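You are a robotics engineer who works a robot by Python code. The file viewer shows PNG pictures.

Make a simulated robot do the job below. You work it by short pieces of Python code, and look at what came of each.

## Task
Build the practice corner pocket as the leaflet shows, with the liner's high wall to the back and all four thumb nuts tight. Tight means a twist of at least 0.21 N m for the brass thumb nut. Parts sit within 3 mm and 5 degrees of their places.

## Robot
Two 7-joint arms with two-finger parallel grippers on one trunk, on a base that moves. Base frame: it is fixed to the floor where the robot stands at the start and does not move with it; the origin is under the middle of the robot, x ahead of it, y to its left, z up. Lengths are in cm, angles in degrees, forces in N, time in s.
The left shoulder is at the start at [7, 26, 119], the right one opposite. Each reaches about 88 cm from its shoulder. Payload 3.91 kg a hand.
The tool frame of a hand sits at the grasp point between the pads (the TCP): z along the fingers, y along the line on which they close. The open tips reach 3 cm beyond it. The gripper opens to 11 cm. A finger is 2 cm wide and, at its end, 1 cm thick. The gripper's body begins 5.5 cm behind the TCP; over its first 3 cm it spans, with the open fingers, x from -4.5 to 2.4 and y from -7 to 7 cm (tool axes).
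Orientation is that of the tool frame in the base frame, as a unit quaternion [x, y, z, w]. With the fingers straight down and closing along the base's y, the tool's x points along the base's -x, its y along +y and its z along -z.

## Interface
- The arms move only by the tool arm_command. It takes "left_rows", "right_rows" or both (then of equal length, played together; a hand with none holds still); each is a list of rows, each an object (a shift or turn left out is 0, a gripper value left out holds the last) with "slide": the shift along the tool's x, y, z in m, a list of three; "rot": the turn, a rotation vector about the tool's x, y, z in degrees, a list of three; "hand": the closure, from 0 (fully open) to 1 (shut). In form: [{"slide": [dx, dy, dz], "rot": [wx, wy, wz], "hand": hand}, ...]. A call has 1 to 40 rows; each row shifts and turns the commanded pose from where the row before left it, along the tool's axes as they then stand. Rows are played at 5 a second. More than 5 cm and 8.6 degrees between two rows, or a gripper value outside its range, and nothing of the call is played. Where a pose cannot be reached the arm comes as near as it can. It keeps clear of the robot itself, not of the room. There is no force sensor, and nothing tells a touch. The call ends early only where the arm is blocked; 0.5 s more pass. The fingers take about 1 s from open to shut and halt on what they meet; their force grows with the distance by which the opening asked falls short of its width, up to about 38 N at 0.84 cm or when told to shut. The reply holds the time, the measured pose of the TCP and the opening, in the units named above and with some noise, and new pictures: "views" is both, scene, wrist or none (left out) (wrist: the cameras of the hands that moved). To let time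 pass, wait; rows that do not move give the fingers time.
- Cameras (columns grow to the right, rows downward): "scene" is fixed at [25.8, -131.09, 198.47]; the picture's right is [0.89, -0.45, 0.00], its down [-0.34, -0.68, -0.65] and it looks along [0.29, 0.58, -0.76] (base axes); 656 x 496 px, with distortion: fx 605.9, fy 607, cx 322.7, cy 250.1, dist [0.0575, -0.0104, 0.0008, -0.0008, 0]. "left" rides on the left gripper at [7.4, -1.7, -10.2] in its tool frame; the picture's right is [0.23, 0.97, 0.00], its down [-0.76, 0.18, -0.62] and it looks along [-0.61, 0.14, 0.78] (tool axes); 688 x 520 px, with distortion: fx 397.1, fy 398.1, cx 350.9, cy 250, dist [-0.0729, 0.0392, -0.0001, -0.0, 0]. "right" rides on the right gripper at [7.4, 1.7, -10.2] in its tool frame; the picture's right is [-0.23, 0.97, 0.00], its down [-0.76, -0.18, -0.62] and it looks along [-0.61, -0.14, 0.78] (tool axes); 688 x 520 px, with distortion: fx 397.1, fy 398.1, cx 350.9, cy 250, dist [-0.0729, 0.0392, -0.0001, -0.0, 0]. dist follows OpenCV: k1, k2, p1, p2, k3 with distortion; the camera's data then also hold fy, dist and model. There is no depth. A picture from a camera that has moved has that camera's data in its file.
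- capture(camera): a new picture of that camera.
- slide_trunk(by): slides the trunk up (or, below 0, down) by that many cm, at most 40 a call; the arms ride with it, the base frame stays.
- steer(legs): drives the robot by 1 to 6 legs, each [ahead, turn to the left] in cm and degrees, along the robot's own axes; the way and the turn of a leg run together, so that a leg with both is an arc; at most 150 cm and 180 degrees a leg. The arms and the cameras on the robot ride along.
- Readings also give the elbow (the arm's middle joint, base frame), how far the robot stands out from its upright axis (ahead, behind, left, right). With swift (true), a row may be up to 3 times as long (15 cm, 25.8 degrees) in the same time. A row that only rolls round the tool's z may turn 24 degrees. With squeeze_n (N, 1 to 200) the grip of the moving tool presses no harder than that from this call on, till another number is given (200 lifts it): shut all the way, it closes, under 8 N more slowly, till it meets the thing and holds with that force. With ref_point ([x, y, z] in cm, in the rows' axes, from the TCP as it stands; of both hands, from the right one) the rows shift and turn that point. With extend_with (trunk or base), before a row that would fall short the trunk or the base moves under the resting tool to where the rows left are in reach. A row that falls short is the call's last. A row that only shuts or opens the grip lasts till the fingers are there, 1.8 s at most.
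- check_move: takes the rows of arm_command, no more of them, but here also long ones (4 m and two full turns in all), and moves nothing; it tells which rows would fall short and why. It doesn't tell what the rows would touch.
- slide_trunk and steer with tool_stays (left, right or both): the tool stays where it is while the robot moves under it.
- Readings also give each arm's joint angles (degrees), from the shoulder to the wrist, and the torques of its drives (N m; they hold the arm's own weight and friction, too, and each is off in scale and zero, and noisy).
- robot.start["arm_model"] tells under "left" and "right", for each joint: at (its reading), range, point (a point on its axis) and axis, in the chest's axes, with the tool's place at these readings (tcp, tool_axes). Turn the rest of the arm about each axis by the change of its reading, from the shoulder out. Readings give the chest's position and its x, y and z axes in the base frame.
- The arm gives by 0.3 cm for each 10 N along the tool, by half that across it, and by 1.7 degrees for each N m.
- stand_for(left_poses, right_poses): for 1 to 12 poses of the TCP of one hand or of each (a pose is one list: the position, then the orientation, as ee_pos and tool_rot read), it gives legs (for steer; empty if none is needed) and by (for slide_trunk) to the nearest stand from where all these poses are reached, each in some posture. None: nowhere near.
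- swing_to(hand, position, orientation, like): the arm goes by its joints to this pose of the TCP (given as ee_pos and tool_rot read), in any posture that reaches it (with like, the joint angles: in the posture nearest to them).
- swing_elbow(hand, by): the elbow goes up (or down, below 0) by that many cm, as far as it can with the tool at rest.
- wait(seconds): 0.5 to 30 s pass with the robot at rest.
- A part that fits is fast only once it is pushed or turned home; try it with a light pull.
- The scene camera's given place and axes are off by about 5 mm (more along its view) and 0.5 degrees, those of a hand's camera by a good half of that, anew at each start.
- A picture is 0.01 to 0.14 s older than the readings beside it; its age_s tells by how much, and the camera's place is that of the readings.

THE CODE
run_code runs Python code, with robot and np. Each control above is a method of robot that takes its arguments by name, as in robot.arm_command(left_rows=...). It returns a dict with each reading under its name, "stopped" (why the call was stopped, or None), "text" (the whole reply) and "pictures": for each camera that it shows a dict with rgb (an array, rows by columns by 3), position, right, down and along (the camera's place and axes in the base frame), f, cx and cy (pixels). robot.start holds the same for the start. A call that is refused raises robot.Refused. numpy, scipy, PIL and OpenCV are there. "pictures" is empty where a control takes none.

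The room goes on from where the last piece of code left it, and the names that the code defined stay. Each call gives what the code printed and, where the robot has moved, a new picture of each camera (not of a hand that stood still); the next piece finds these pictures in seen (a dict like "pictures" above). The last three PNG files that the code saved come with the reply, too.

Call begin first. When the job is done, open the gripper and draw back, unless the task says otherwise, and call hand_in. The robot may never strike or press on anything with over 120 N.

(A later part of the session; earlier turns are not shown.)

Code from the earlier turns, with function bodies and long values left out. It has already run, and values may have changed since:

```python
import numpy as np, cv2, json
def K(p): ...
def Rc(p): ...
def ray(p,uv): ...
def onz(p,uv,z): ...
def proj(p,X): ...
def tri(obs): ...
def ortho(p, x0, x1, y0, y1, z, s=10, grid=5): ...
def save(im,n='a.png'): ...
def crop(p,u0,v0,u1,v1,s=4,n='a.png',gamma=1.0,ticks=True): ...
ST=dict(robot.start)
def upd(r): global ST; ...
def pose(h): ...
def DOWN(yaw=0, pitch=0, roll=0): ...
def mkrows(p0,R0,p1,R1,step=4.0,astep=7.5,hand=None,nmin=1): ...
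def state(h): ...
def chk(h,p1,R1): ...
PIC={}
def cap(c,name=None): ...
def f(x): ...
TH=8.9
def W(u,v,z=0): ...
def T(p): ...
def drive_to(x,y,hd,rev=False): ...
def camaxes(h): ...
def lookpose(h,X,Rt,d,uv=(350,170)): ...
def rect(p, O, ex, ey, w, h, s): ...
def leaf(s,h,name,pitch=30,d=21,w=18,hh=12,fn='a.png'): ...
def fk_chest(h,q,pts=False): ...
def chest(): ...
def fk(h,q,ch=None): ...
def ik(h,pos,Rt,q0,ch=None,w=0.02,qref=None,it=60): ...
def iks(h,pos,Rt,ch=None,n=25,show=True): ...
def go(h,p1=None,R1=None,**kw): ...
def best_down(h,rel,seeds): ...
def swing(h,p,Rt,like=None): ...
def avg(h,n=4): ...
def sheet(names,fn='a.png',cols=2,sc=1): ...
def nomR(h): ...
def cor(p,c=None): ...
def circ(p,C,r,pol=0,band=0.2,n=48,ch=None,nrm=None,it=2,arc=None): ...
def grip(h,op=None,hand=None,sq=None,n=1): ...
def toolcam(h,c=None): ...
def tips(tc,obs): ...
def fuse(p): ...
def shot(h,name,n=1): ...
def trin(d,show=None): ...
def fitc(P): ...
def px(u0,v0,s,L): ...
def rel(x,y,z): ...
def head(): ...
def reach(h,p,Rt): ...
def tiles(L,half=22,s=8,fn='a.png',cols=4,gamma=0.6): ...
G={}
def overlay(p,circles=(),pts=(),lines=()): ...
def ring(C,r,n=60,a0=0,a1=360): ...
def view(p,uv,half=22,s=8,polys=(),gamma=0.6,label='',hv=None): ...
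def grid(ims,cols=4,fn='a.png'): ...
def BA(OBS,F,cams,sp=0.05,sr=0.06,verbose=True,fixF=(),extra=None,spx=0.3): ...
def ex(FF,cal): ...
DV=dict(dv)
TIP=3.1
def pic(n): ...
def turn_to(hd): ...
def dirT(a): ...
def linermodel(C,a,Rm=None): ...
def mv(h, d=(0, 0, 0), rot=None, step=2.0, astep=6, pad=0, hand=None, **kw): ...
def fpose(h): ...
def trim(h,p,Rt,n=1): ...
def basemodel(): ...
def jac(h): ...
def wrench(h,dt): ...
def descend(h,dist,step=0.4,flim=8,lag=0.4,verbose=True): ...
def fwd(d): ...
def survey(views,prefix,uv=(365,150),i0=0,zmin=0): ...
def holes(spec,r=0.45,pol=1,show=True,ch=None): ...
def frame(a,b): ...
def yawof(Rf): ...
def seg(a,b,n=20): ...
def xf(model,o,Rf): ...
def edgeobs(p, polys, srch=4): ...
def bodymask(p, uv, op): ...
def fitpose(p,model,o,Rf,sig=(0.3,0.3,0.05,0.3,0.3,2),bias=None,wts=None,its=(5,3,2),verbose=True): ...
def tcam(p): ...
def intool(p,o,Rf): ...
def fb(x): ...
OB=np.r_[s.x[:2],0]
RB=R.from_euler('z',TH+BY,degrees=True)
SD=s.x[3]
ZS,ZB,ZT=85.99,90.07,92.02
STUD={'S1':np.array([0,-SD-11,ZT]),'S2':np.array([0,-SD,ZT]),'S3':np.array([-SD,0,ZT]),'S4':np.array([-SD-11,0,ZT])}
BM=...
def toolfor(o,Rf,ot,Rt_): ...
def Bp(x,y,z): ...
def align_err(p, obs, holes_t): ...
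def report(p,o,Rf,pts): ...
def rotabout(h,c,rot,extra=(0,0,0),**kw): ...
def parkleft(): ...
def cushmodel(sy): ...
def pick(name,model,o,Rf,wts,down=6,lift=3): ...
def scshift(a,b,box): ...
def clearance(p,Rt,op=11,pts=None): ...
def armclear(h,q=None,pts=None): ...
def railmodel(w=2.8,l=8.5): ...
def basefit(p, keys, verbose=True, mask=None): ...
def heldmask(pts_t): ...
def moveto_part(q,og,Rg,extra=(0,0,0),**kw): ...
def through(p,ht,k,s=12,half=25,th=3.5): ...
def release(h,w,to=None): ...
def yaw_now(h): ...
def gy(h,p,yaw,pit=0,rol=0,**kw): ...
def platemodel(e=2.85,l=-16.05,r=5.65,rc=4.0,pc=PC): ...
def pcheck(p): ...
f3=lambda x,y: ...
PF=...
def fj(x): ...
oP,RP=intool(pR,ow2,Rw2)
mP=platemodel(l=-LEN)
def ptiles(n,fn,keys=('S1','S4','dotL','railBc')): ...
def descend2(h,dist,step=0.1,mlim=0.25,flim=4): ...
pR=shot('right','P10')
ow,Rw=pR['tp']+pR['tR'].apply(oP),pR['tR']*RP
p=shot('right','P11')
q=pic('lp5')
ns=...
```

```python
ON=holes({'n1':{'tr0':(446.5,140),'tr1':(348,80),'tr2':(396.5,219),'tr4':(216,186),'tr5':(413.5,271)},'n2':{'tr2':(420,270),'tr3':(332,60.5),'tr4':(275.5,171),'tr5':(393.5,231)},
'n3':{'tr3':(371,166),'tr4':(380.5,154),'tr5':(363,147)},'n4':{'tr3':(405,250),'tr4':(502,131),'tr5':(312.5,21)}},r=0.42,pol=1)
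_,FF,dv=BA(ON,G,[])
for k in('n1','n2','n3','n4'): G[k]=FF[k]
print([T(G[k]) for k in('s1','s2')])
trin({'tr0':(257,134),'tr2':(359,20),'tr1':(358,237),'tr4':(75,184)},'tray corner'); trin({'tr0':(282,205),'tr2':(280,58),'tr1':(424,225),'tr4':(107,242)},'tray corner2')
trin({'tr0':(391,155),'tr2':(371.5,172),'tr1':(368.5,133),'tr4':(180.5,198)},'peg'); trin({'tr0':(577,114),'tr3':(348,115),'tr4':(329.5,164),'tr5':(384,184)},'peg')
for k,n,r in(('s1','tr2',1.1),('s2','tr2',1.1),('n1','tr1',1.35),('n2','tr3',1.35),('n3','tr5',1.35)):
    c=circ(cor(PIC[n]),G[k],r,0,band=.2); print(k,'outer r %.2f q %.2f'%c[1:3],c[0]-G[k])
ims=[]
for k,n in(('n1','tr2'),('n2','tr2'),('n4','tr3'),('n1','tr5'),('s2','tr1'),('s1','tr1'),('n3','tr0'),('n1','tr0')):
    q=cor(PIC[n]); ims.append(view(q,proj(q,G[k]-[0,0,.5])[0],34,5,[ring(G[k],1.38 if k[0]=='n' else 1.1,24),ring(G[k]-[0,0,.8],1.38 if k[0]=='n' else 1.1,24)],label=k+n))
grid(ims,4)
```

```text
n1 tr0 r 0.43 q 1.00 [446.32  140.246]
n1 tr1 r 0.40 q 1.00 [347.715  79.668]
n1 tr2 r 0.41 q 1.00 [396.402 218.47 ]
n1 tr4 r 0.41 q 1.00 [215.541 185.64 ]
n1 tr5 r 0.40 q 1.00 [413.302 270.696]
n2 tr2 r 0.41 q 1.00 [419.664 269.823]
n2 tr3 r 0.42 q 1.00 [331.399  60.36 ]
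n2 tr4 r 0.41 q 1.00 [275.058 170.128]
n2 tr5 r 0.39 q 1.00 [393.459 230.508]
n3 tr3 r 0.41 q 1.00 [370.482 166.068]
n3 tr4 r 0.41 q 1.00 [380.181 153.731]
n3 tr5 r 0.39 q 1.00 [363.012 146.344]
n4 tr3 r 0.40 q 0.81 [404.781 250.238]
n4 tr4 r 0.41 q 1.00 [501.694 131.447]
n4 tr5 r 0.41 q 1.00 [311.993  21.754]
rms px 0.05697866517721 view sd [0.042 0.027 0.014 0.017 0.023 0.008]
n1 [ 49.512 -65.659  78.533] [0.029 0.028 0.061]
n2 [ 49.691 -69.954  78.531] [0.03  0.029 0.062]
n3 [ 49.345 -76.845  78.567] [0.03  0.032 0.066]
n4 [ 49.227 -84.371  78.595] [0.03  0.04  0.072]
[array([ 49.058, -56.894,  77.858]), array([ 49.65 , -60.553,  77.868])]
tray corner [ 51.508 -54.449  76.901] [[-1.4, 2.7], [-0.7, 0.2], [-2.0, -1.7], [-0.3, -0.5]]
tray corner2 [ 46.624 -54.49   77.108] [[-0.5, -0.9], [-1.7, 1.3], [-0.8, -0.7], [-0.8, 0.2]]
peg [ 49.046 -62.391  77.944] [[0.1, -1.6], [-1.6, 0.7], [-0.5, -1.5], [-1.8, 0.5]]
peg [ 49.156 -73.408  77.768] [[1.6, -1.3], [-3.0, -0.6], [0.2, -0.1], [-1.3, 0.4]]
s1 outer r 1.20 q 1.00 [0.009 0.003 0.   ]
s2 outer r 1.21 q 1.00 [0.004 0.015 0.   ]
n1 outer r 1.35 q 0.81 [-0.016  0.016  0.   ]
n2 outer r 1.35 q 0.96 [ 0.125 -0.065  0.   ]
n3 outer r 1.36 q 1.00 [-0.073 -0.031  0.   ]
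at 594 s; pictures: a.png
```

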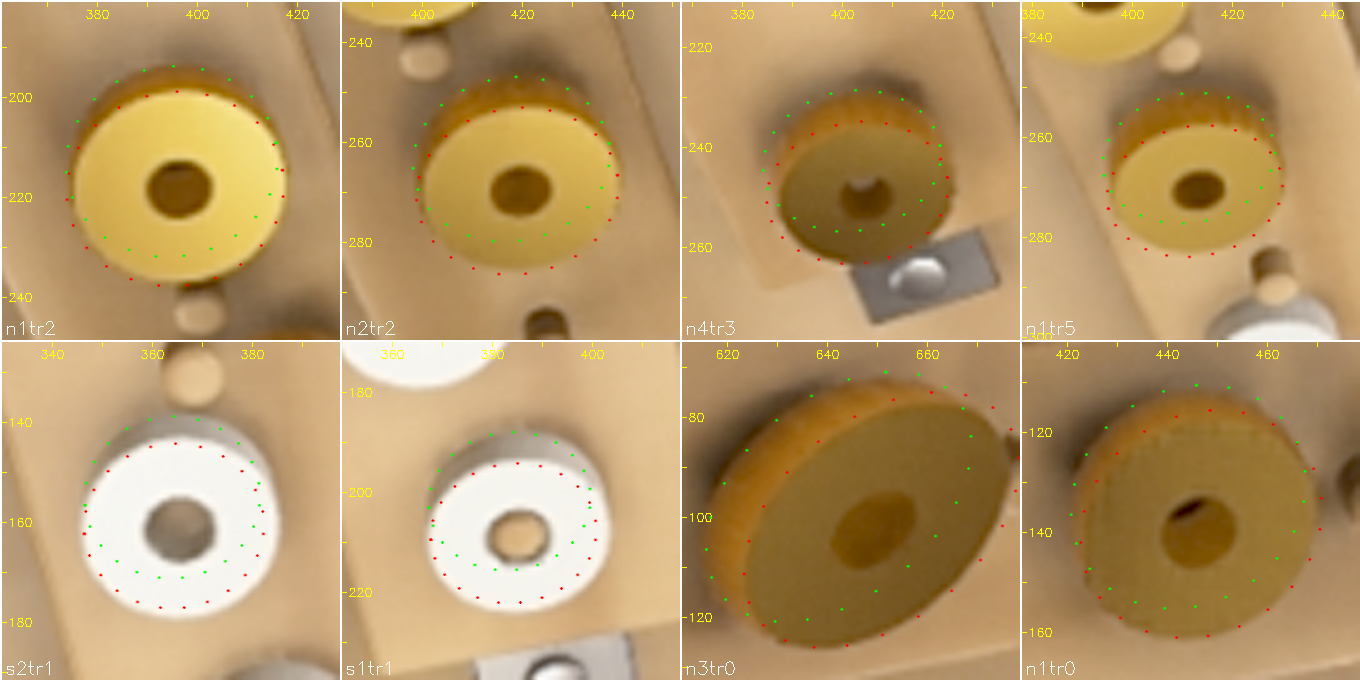

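```python
def findhole(p,C,r=0.42,ch=None,pol=1):
    c=circ(p,C,r,pol,band=0.25,it=2,ch=ch); c=circ(p,c[0],r,pol,band=0.1,it=2,ch=ch); return c
BLUE=lambda im:np.log(im[...,2]+10)
def inhand(p,zt,ro,white):
    q=tcam(p); c=findhole(q,[0,0,zt],ch=BLUE if white else None,pol=1 if white else 0)
    print('  in hand: hole',c[0],'r %.2f q %.2f'%c[1:3]); return c[0],view(q,c[3],50,4,[ring(c[0],c[1],24),ring(c[0],ro,40)],label='held')
def pick_small(k,ro,ztip,yaw=90,sq=200):
    white=k[0]=='s'; Rg=DOWN(TH+yaw); gp=np.r_[G[k][:2],ztip+TIP]
    gy('right',gp+[0,0,9],yaw,hand=1-(2*ro+1.3)/11); go('right',gp+[0,0,2.5],Rg); trim('right',gp+[0,0,2.5],Rg)
    p=shot('right',k+'a'); c=findhole(p,G[k],ch=BLUE if white else None); print('  seen',T(c[0]-G[k]),'q %.2f'%c[2]); assert c[2]>0.7 and np.linalg.norm(c[0]-G[k])<0.3
    d=np.r_[c[0][:2],gp[2]+0.5]-p['tp']; mv('right',d,step=1)
    p=shot('right',k+'b'); c=findhole(p,G[k],ch=BLUE if white else None); d=np.r_[c[0][:2],gp[2]]-p['tp']; print('  last step',T(d)); tq=np.array(ST['right_joint torques']); mv('right',d,pad=1)
    p=shot('right',k+'c'); zt=p['tp'][2]-G[k][2]; print('  F',np.round(wrench('right',np.array(ST['right_joint torques'])-tq)[:3],1),'top in tool z %.2f (planned %.2f)'%(zt,gp[2]-G[k][2])); zt=(zt+gp[2]-G[k][2])/2
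    grip('right',hand=1,sq=sq); print('  opening',ST['right_opening']); mv('right',[0,0,2.5],step=0.5)
    p2=shot('right',k+'d'); ht,im=inhand(p2,zt,ro,white); print('  opening',ST['right_opening'])
    grid([view(p,proj(p,G[k])[0],50,4,[ring(G[k],ro,40)],label='before'),im],2,'c.png'); return ht
ht=pick_small('s1',1.2,77.2)
```

```text
trim [-0.087 -0.168  0.086] [-0.077 -0.067  0.115]
  seen [-0.011  0.01   0.   ] q 0.96
  last step [ 0.024  0.056 -0.621]
  F [-0.1 -1.7  0.2] top in tool z 2.51 (planned 2.44)
  opening 2.28
  in hand: hole [-0.004 -0.006  2.474] r 0.48 q 0.79
  opening 2.28
at 603 s; pictures: scene, right, c.png
```

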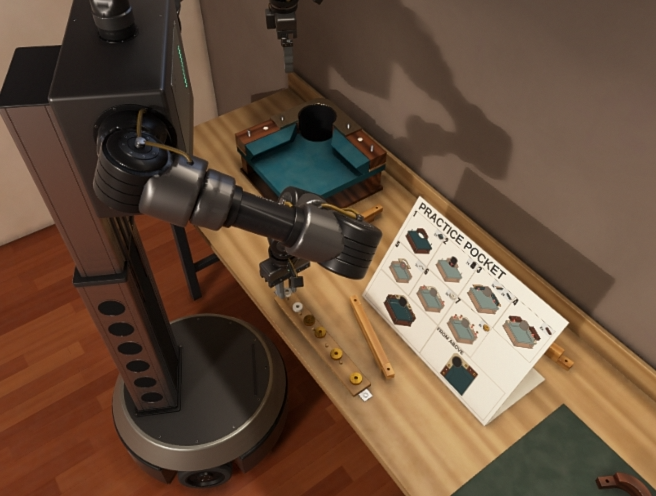

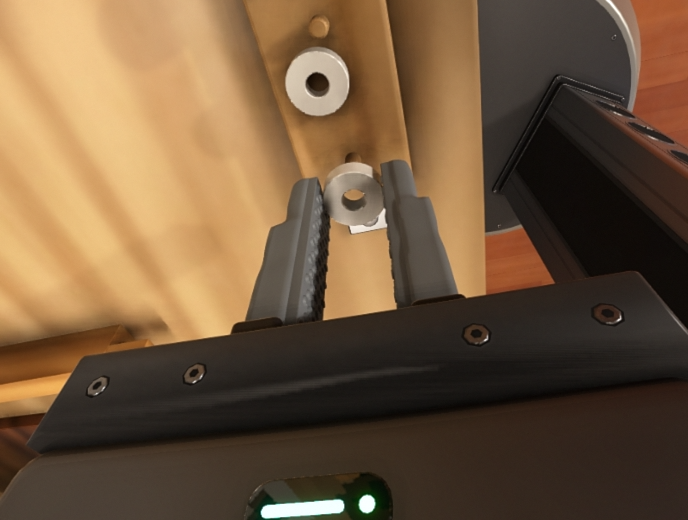

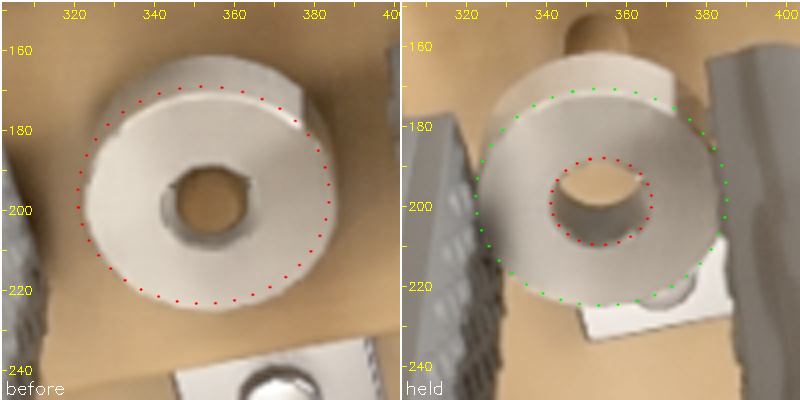

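```python
def carry(hd,yaw):
    go('right',np.r_[pose('right')[0][:2],92],step=4); gy('right',rel(43,-17,102),head()-TH+yaw-hd); turn_to(hd)
def hover(k,ht,th,yaw,gap=2.3,name='h'):
    Rt=DOWN(TH+yaw); S=Bp(*STUD[k]); tp=S+[0,0,gap+th]-Rt.apply(ht); print(T(tp),reach('right',tp,Rt))
    gy('right',tp+[0,0,2.5],yaw); go('right',tp+[0,0,1],Rt); trim('right',tp,Rt)
    return lookstud(k,ht,name)
def lookstud(k,ht,name):
    p=shot('right',name); S=Bp(*STUD[k]); uv=proj(p,S)[0]; print('stud predicted px',uv,'hole - stud',RB.inv().apply(p['tp']+p['tR'].apply(ht)-S))
    grid([view(p,uv,20,12,[ring(S,.31,16),ring(S-[0,0,.1],.4,24)],label=k),view(p,(352,170),80,3,[ring(S,.31,16)])],2); return p
carry(30,150); p=hover('S4',ht,0.8,150,name='hs1')
```

```text
base [ 27.841 -32.539] 30.0
[ 66.703 -11.303  97.594] (array([  90.,   -1., -114.,   98.,  -66.,   -3.,   68.]), np.float64(0.0), 18)
trim [ 0.061 -0.091 -0.958] [ 0.083 -0.027 -0.025]
stud predicted px [352.613 163.996] hole - stud [-0.005 -0.08   3.051]
at 613 s; pictures: scene, right, left, a.png
```

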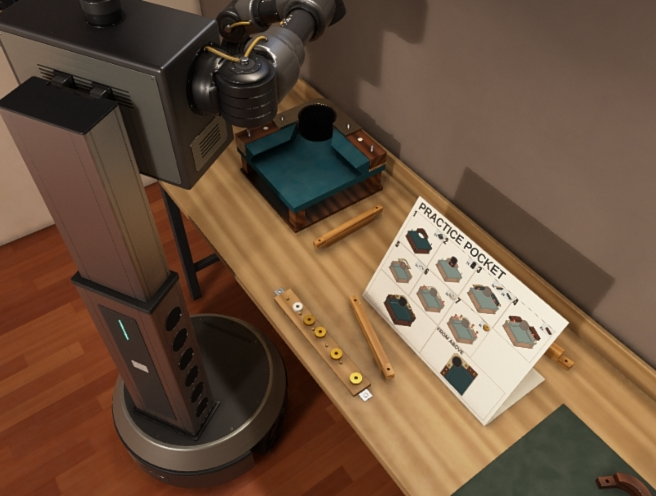

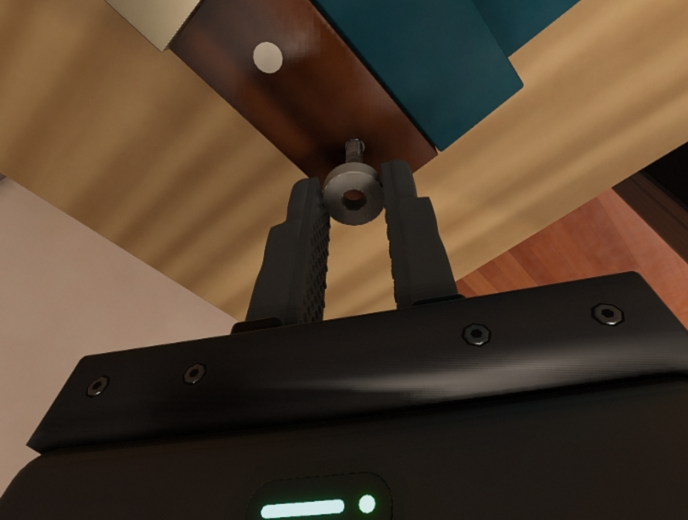

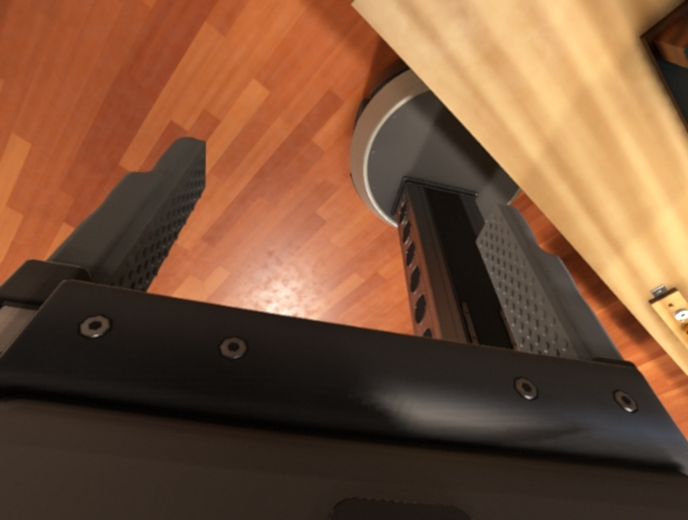

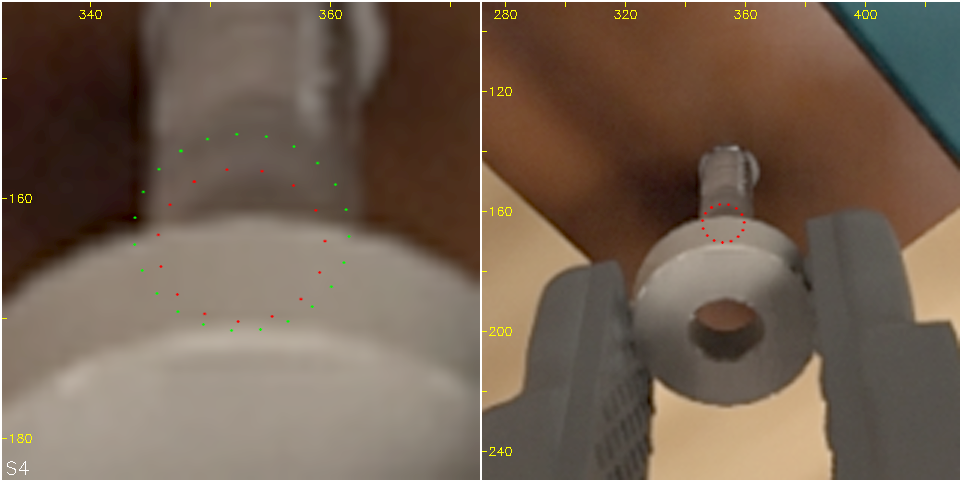

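```python
mv('right',[0,0,1.4]); mv('right',[0,0,-0.3]); p=lookstud('S4',ht,'hs1')
```

```text
stud predicted px [351.379 151.972] hole - stud [-0.118 -0.051  4.082]
at 614 s; pictures: scene, right, a.png
```

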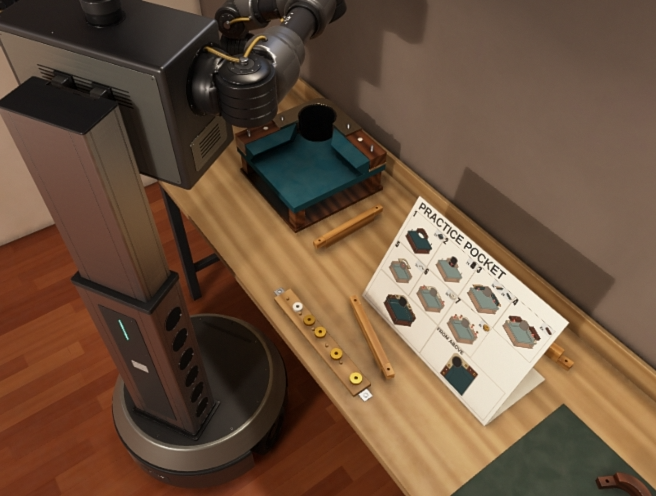

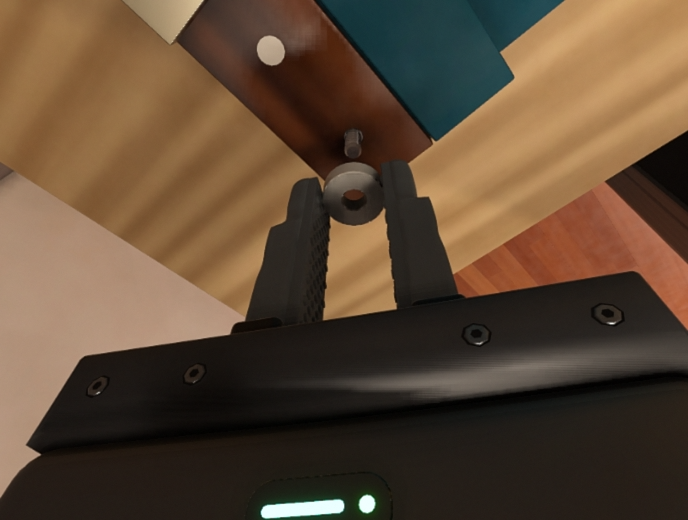

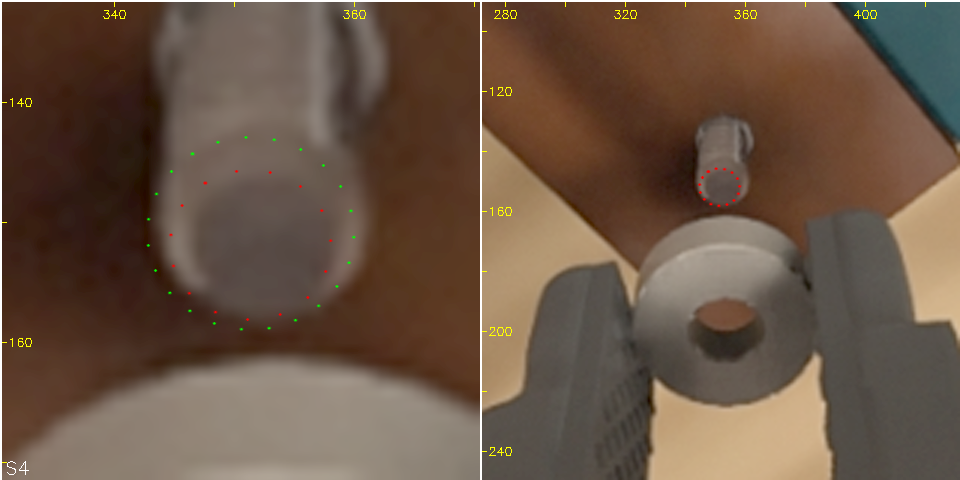

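```python
def centre_on(p,uv,ht,th,gap=0.25):
    S=onz(p,uv,ZT); H=p['tp']+p['tR'].apply(ht+[0,0,th]); d=S-H; d[2]+=gap; print('move',T(d))
    mv('right',[d[0],d[1],-0.5]); mv('right',[0,0,d[2]+0.5],step=1,pad=1)
    tp,Rt=fpose('right'); print('bottom of part - stud',T(tp+Rt.apply(ht+[0,0,th])-S))
centre_on(p,(352.5,151.9),ht,0.8)
ok=descend('right',0.75,0.15,flim=3.5)
if ok: ok=descend('right',fpose('right')[0][2]-(90.1+0.15+3.27),0.3,flim=4)
p=shot('right','hs1b'); crop(p,290,130,420,250,6,'a.png',gamma=0.6);
```

```text
move [ 0.083  0.006 -3.032]
bottom of part - stud [0.13  0.051 0.404]
  z 95.48 lag -0.07 uv [ 66.717 -11.367] F [0. 0. 0.]
  z 95.31 lag -0.09 uv [ 66.721 -11.359] F [ 0.3  1.4 -1.1]
  z 95.27 lag 0.02 uv [ 66.647 -11.323] F [-0.1  3.3 -1.2]
  z 95.07 lag -0.02 uv [ 66.622 -11.341] F [0.3 0.7 0.2]
  z 94.89 lag -0.06 uv [ 66.657 -11.295] F [-0.3  0.5  0.2]
  z 94.66 lag 0.05 uv [ 66.799 -11.262] F [0. 0. 0.]
  z 94.32 lag -0.02 uv [ 66.679 -11.341] F [ 0.6 -3.3  1.5]
  z 94.03 lag -0.04 uv [ 66.724 -11.332] F [ 0.4 -3.8  1.3]
  z 93.83 lag 0.04 uv [ 66.617 -11.38 ] F [ 0.7 -0.4  0.2]
  z 93.44 lag -0.08 uv [ 66.709 -11.337] F [ 1.  -3.5  0.1]
at 622 s; pictures: scene, right, a.png
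```

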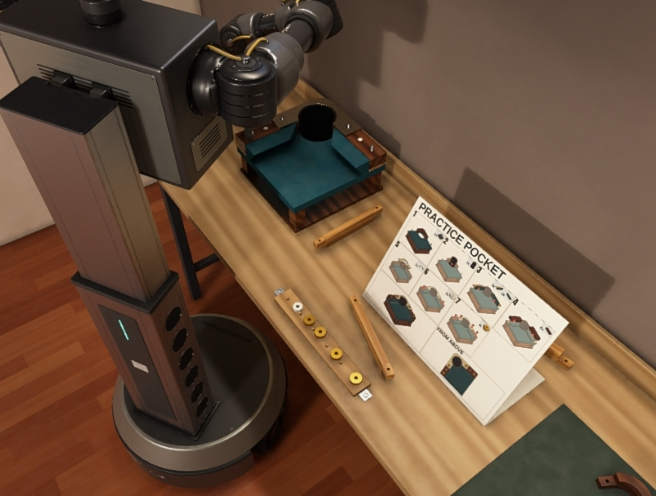

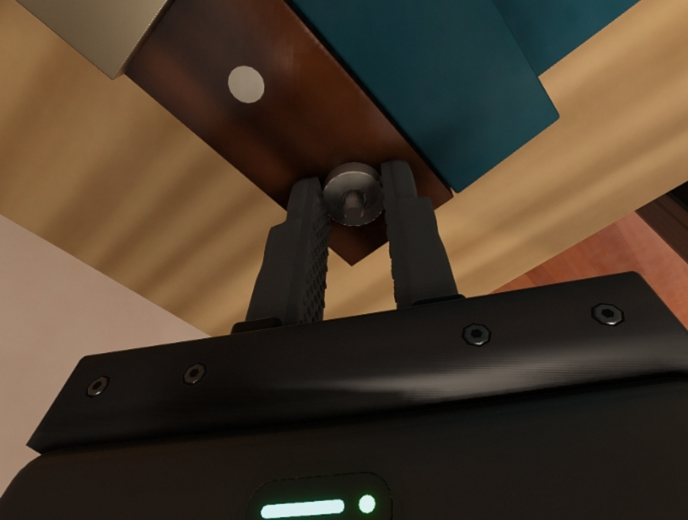

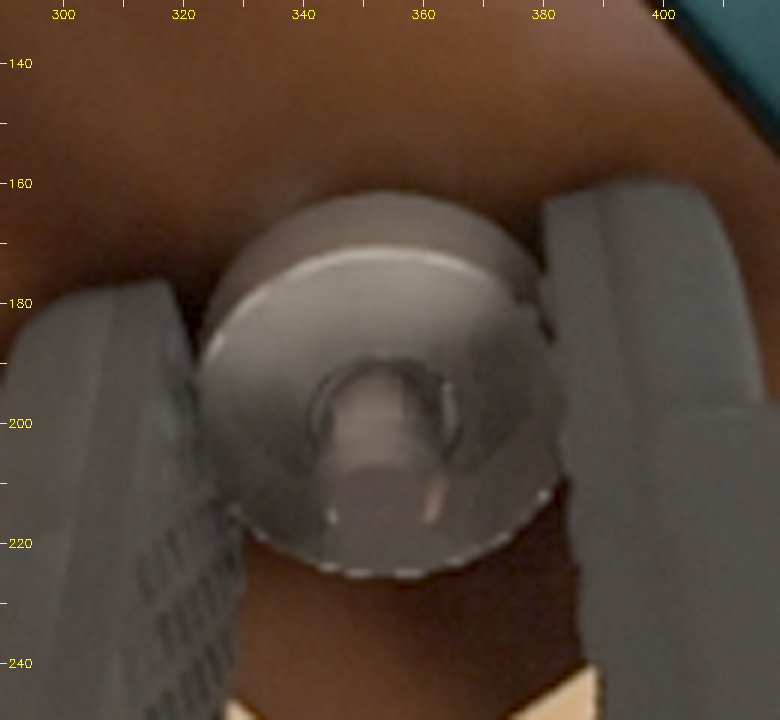

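```python
release('right',2.4,to=3.7); mv('right',[0,0,8],step=3); p=shot('right','hs1c'); save(view(p,proj(p,Bp(*STUD['S4']))[0],50,5,[ring(Bp(-SD-11,0,90.9),1.2,40)]),'b.png')
def totray(): gy('right',rel(43,-17,102),head()-TH+120); turn_to(-28)
totray(); ht=pick_small('s2',1.2,77.2)
carry(30,120); p=hover('S1',ht,0.8,120,gap=3.35,name='hs2')
```

```text
base [ 28.106 -32.591] -28.1
trim [0.141 0.103 0.073] [ 0.121 -0.025 -0.178]
  seen [-0.086  0.088  0.   ] q 0.96
  last step [-0.07   0.034 -0.555]
  F [ 0.4 -0.2  1. ] top in tool z 2.43 (planned 2.43)
  opening 2.26
  in hand: hole [-0.004  0.006  2.434] r 0.46 q 0.96
  opening 2.26
base [ 27.753 -32.323] 30.800000000000004
[ 90.931 -36.289  98.604] (array([  89.,   44., -112.,   94.,  -68.,   -2.,   50.]), np.float64(0.0), 16)
trim [ 0.059 -0.076 -0.925] [-0.187  0.153  0.015]
stud predicted px [353.516 153.318] hole - stud [ 0.016 -0.027  4.168]
at 650 s; pictures: scene, right, left, b.png, c.png, a.png
```

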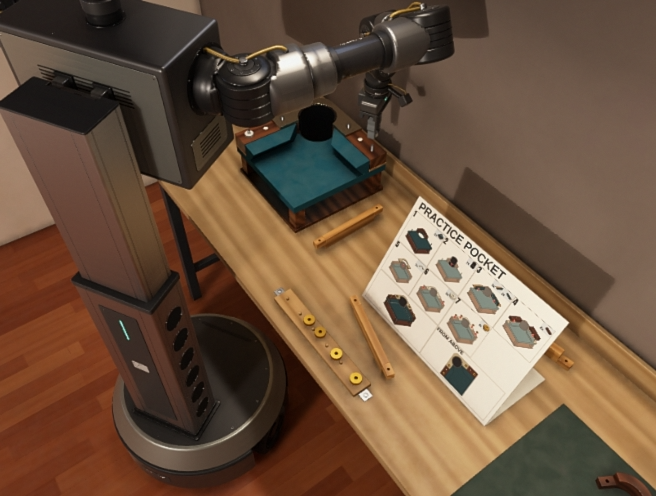

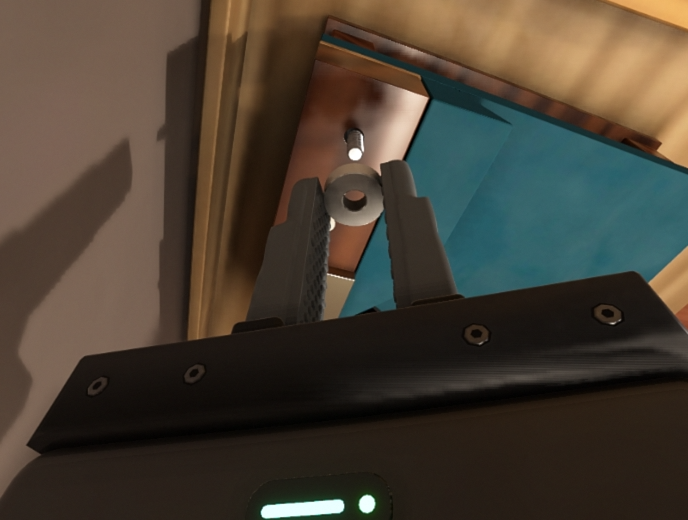

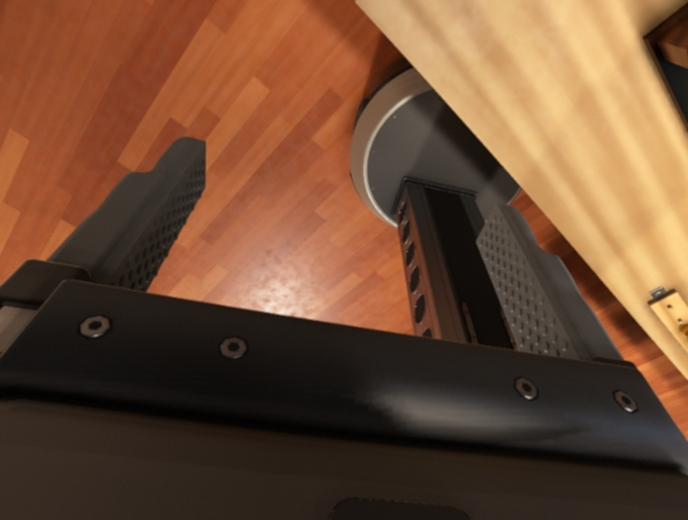

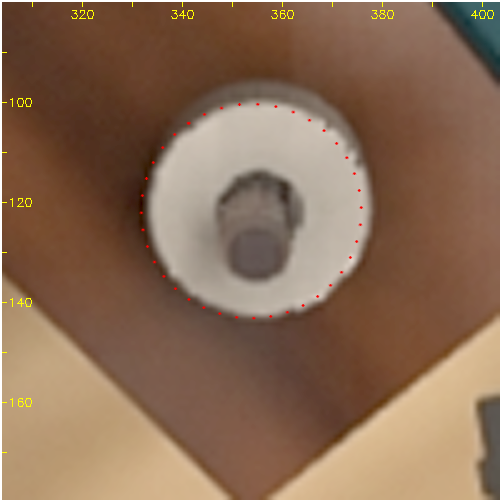

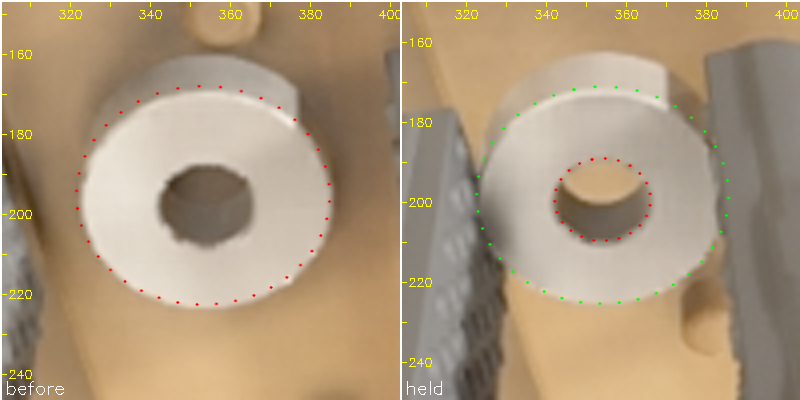

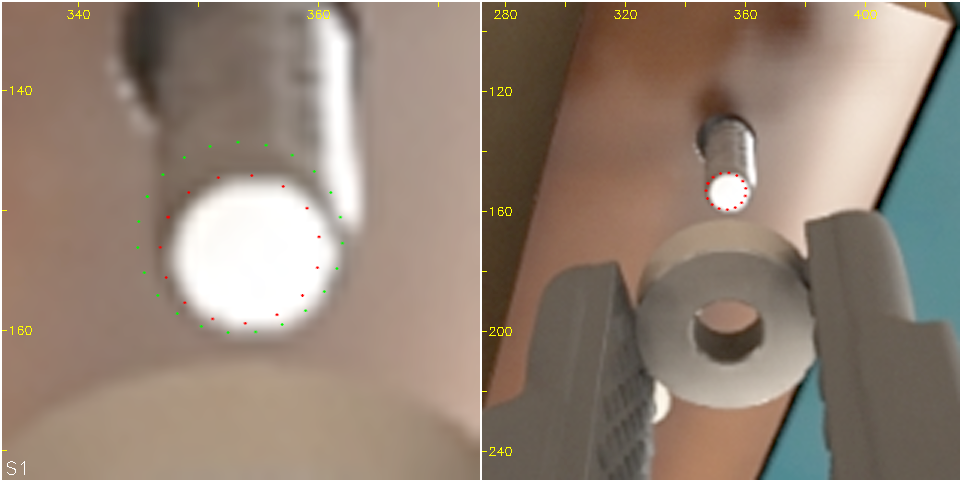

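```python
centre_on(p,(354.7,153.5),ht,0.8)
ok=descend('right',0.75,0.15,flim=3.5)
if ok: ok=descend('right',fpose('right')[0][2]-(90.1+0.15+3.25),0.3,flim=4)
p=shot('right','hs2b'); crop(p,290,130,420,250,4,'a.png',gamma=0.6)
if ok:
    release('right',2.4,to=3.7); mv('right',[0,0,8],step=3); p=shot('right','hs2c'); save(view(p,proj(p,Bp(*STUD['S1']))[0],50,5,[ring(Bp(0,-SD-11,90.9),1.2,40)]),'b.png')
# ledge end at the wall, from earlier pictures
for n in('li7','P8','P6'): crop(PIC[n],40,230,200,370,3,None)
grid([crop(PIC['li7'],120,200,220,300,5,None,0.6),crop(PIC['P8'],80,280,180,380,5,None,0.6),crop(PIC['P6'],30,280,130,380,5,None,0.6)],3,'c.png')
```

```text
move [-0.069  0.022 -3.118]
bottom of part - stud [-0.037 -0.069  0.351]
  z 95.47 lag 0.01 uv [ 90.798 -36.255] F [0. 0. 0.]
  z 95.20 lag -0.10 uv [ 90.847 -36.306] F [ 0.3  1.8 -0.8]
  z 95.05 lag -0.11 uv [ 90.843 -36.216] F [ 1.5  1.2 -0.1]
  z 94.94 lag -0.06 uv [ 90.847 -36.183] F [ 0.3  1.3 -0.8]
  z 94.79 lag -0.07 uv [ 90.934 -36.221] F [ 1.6  0.5 -1.1]
  z 94.60 lag 0.07 uv [ 90.92  -36.262] F [0. 0. 0.]
  z 94.21 lag -0.06 uv [ 90.887 -36.269] F [ 1.5  0.7 -1.1]
  z 94.00 lag -0.02 uv [ 90.808 -36.229] F [ 1.5 -0.8  0. ]
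  z 93.80 lag 0.04 uv [ 90.848 -36.286] F [ 2.8  2.2 -0.7]
  z 93.46 lag -0.04 uv [ 90.901 -36.282] F [ 0.3 -0.2  0.6]
at 661 s; pictures: scene, right, a.png, b.png, c.png
```

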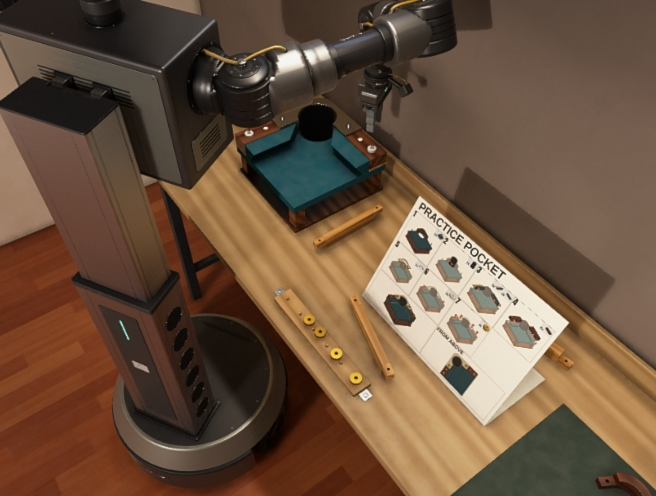

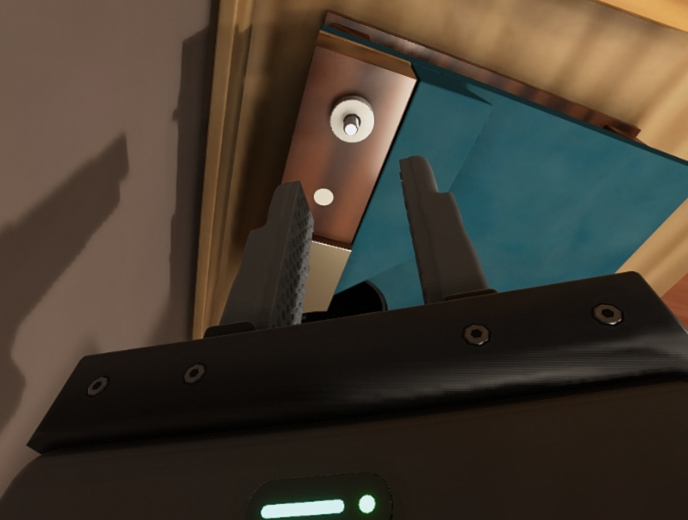

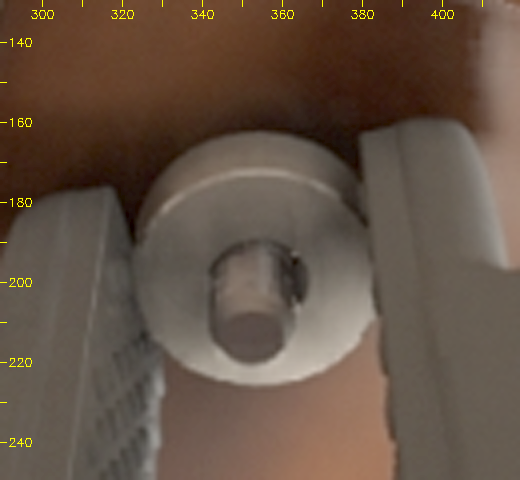

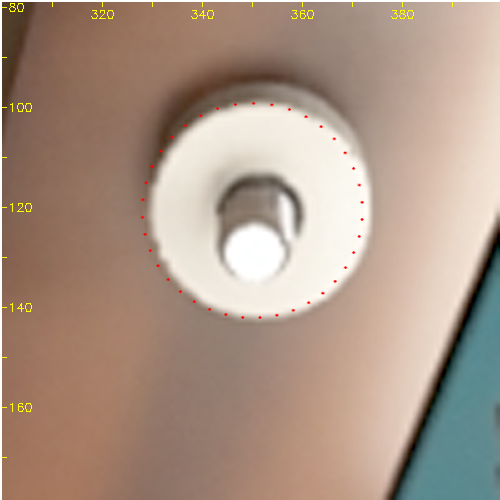

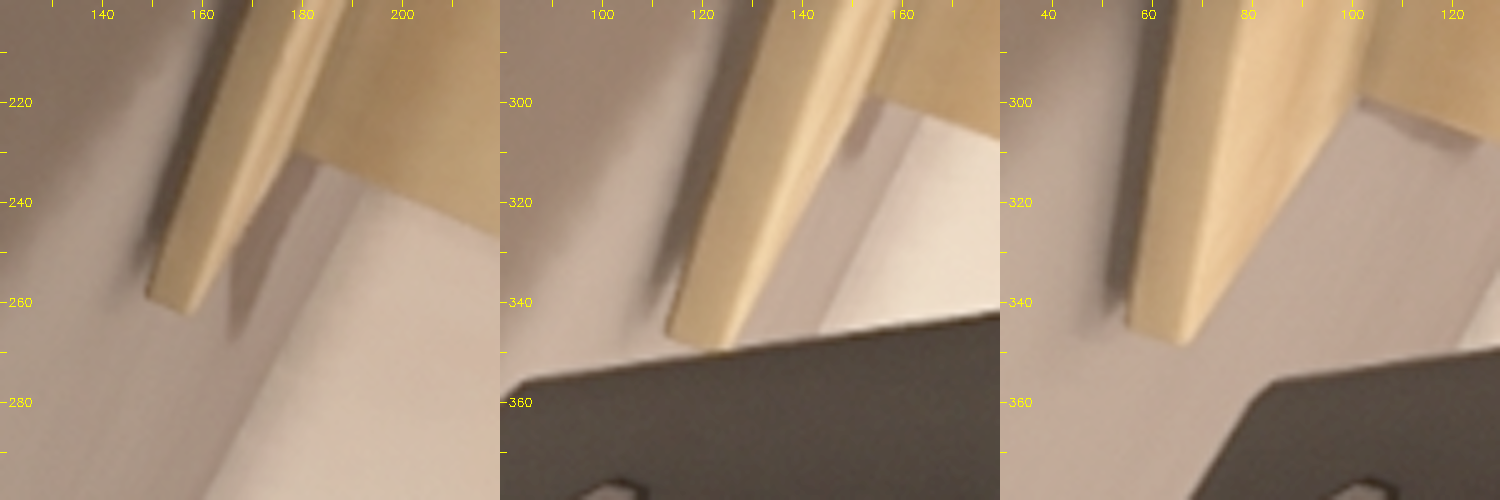

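```python
trin({'li7':(148.5,258.5),'P8':(112.5,346),'P6':(55,345)},'ledge back corner')
trin({'b11':(295,251),'b2':(87,211),'b10':(191,180)},'shadow S1'); trin({'b11':(433,260),'b2':(220,295),'b10':(303,291)},'shadow S2')
s2_=cap('scene'); tp,Rt=fpose('right')
box=np.array([[x,y,z] for x in(7.4,10.5) for y in(-1.3,4.7) for z in(-14,-8)])
ring_=lambda r,z:ring(tp+[0,0,z],r,60)
save(view(s2_,proj(s2_,tp+[0,0,10])[0],60,8,[np.array([tp+Rt.apply([x,1.7,-10.5]) for x in(0,5,7.7,10,12)]),ring_(10.5,10.5)],gamma=0.55))
```

```text
ledge back corner [99.97  18.708 82.876] [[0.3, 0.5], [0.4, 0.6], [-0.9, -1.1]]
shadow S1 [100.702 -32.861  89.429] [[0.1, -0.1], [-0.0, 0.6], [0.0, -0.7]]
shadow S2 [100.603 -21.762  89.492] [[-0.0, -1.1], [-0.8, 0.7], [0.2, 0.4]]
at 661 s; pictures: a.png
```

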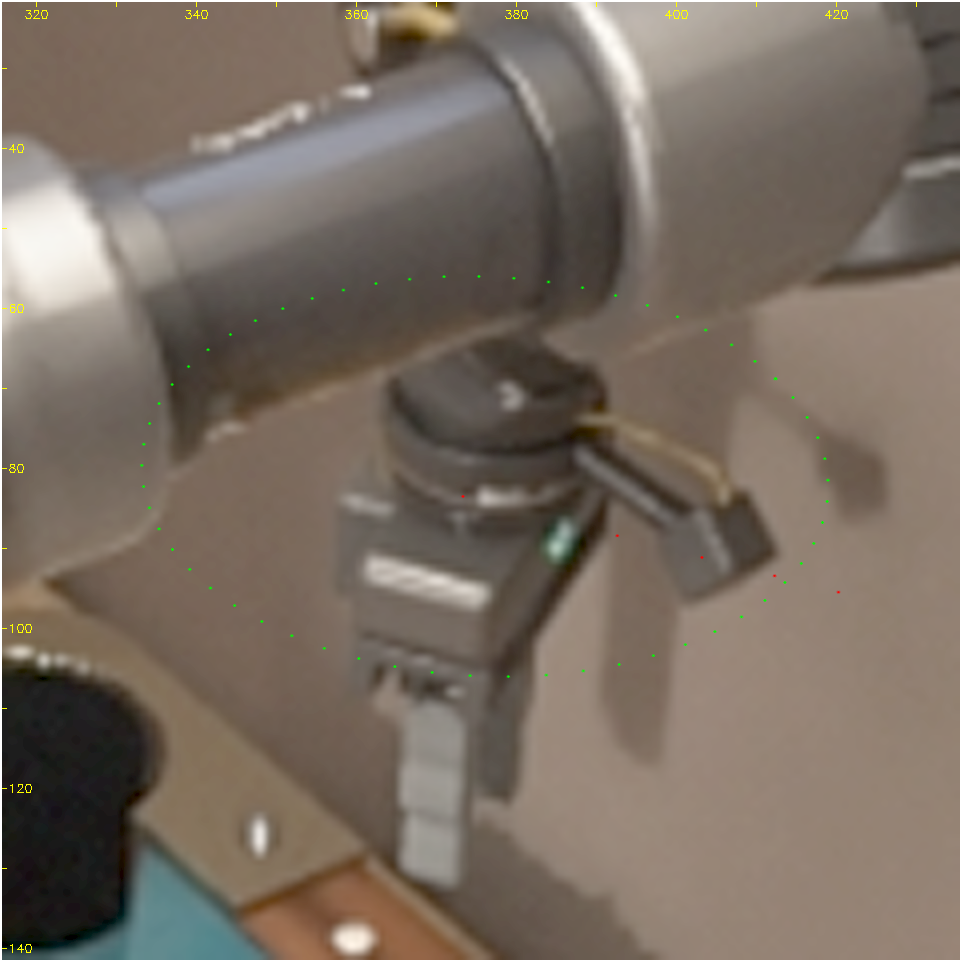

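```python
WALL=100.6
def wallgap(p,Rt):
    pts=[[x,y,-7] for x in(-4.5,2.4) for y in(-7,7)]+[[10.4,y,-11] for y in(0,3.6)]+[[8,y,-11] for y in(-0.3,3.8)]
    return WALL-T(p+Rt.apply(pts))[:,0].max()
print([(y,round(wallgap(Bp(*STUD['S2']),DOWN(TH+y)),1)) for y in range(-130,160,15)])
mv('right',W(-10,0,2)); totray(); ht=pick_small('n1',1.35,77.5)
carry(30,150); p=hover('S4',ht,1.5,150,gap=3.2,name='hn1')
```

```text
[(-130, np.float64(0.1)), (-115, np.float64(1.8)), (-100, np.float64(2.2)), (-85, np.float64(2.1)), (-70, np.float64(1.4)), (-55, np.float64(1.2)), (-40, np.float64(1.6)), (-25, np.float64(2.5)), (-10, np.float64(3.9)), (5, np.float64(4.4)), (20, np.float64(2.9)), (35, np.float64(1.8)), (50, np.float64(1.2)), (65, np.float64(1.3)), (80, np.float64(1.8)), (95, np.float64(2.3)), (110, np.float64(2.1)), (125, np.float64(2.4)), (140, np.float64(1.5)), (155, np.float64(0.1))]
base [ 28.005 -32.656] -28.6
trim [ 0.082 -0.059 -0.071] [-0.058 -0.172  0.089]
  seen [ 0.011 -0.006  0.   ] q 1.00
  last step [ 0.036 -0.047 -0.496]
  F [-0.3  0.5  1.7] top in tool z 2.12 (planned 2.07)
  opening 2.64
  in hand: hole [-0.01  -0.002  2.096] r 0.42 q 0.96
  opening 2.63
base [ 28.037 -32.448] 28.700000000000003
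[ 66.71  -11.303  98.816] (array([  92.,   -2., -114.,   97.,  -66.,   -1.,   68.]), np.float64(0.0), 18)
trim [ 0.051  0.158 -1.034] [-0.053  0.162 -0.263]
stud predicted px [353.34  149.828] hole - stud [0.003 0.045 4.7  ]
at 688 s; pictures: scene, right, left, c.png, a.png
```

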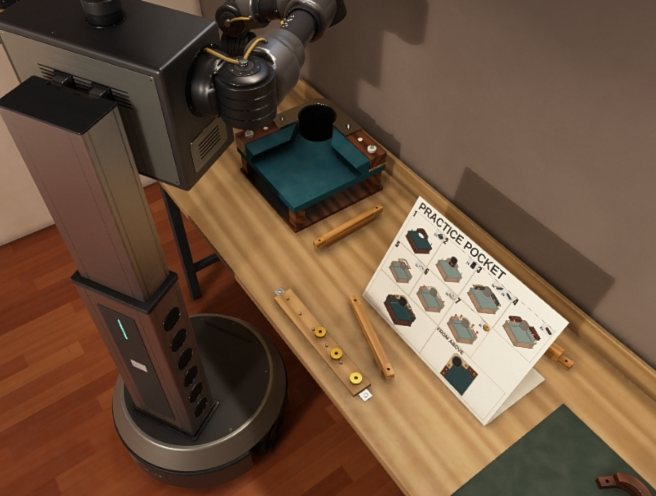

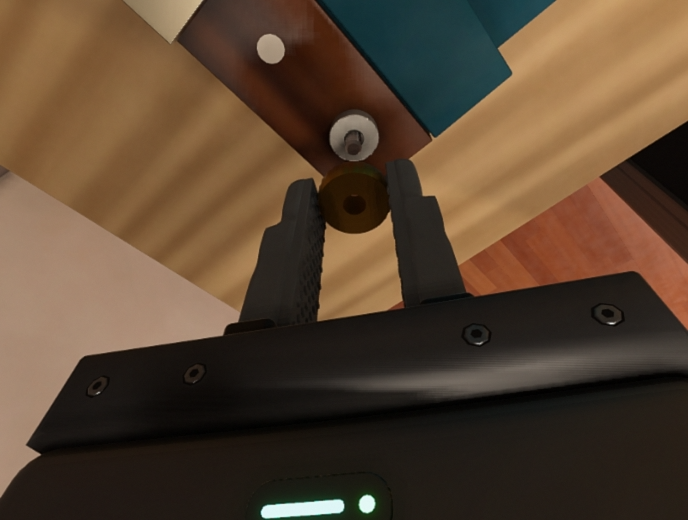

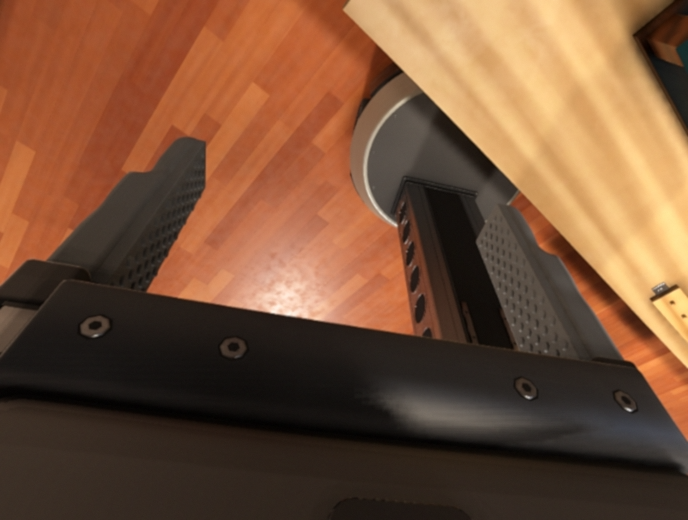

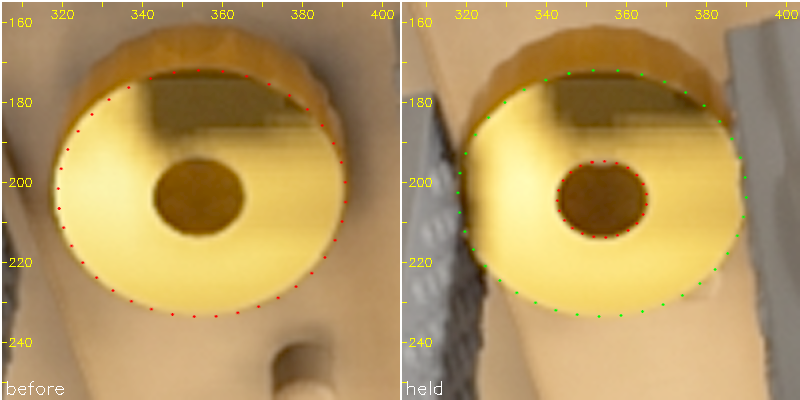

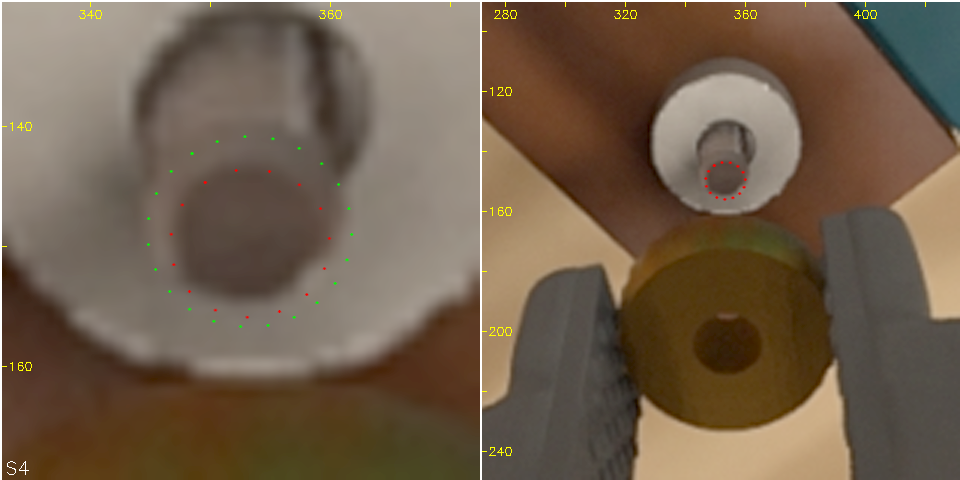

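```python
def roll(deg,dz=0,per=20,**kw):
    # deg>0: clockwise seen from above; dz: advance along the fingers in cm
    n=int(np.ceil(abs(deg)/per)); 
    if dz==0: rows=[{'rot':[0,0,deg/n]}]*n
    else:
        rows=[]
        for i in range(n): rows+=[{'rot':[0,0,deg/n]}]+([{'slide':[0,0,dz/100/np.ceil(n/3)]}] if i%3==0 else [])
    r=None
    while rows:
        r=upd(robot.arm_command(right_rows=rows[:40],**kw)); rows=rows[40:]
        if r['stopped'] or 'out of reach' in r['text']: print([l for l in r['text'].split('\n') if 'hand' in l]); break
    return r
roll(-215); state('right'); tp,Rt=fpose('right'); trim('right',tp,DOWN(yaw_now('right'))); p=lookstud('S4',ht,'hn1'); state('right')
```

```text
right t 690.4 pos [67.57 -0.68 98.88] yaw 13.67 z-axis [-0.003 -0.008 -1.   ] open 2.63 J [100.4, -7.2, -126.1, 98.7, -51.7, 5.5, -141.6] elb [78.95, -15.75, 139.5]
trim [0. 0. 0.] [ 0.42  -0.228  0.002]
stud predicted px [349.28  150.035] hole - stud [0.021 0.199 4.807]
right t 691.3 pos [67.63 -0.63 99.02] yaw 13.67 z-axis [-0.002 -0.002 -1.   ] open 2.63 J [100.5, -7.1, -126.1, 99.1, -51.6, 4.9, -141.4] elb [78.71, -15.81, 139.69]
at 691 s; pictures: scene, right, a.png
```

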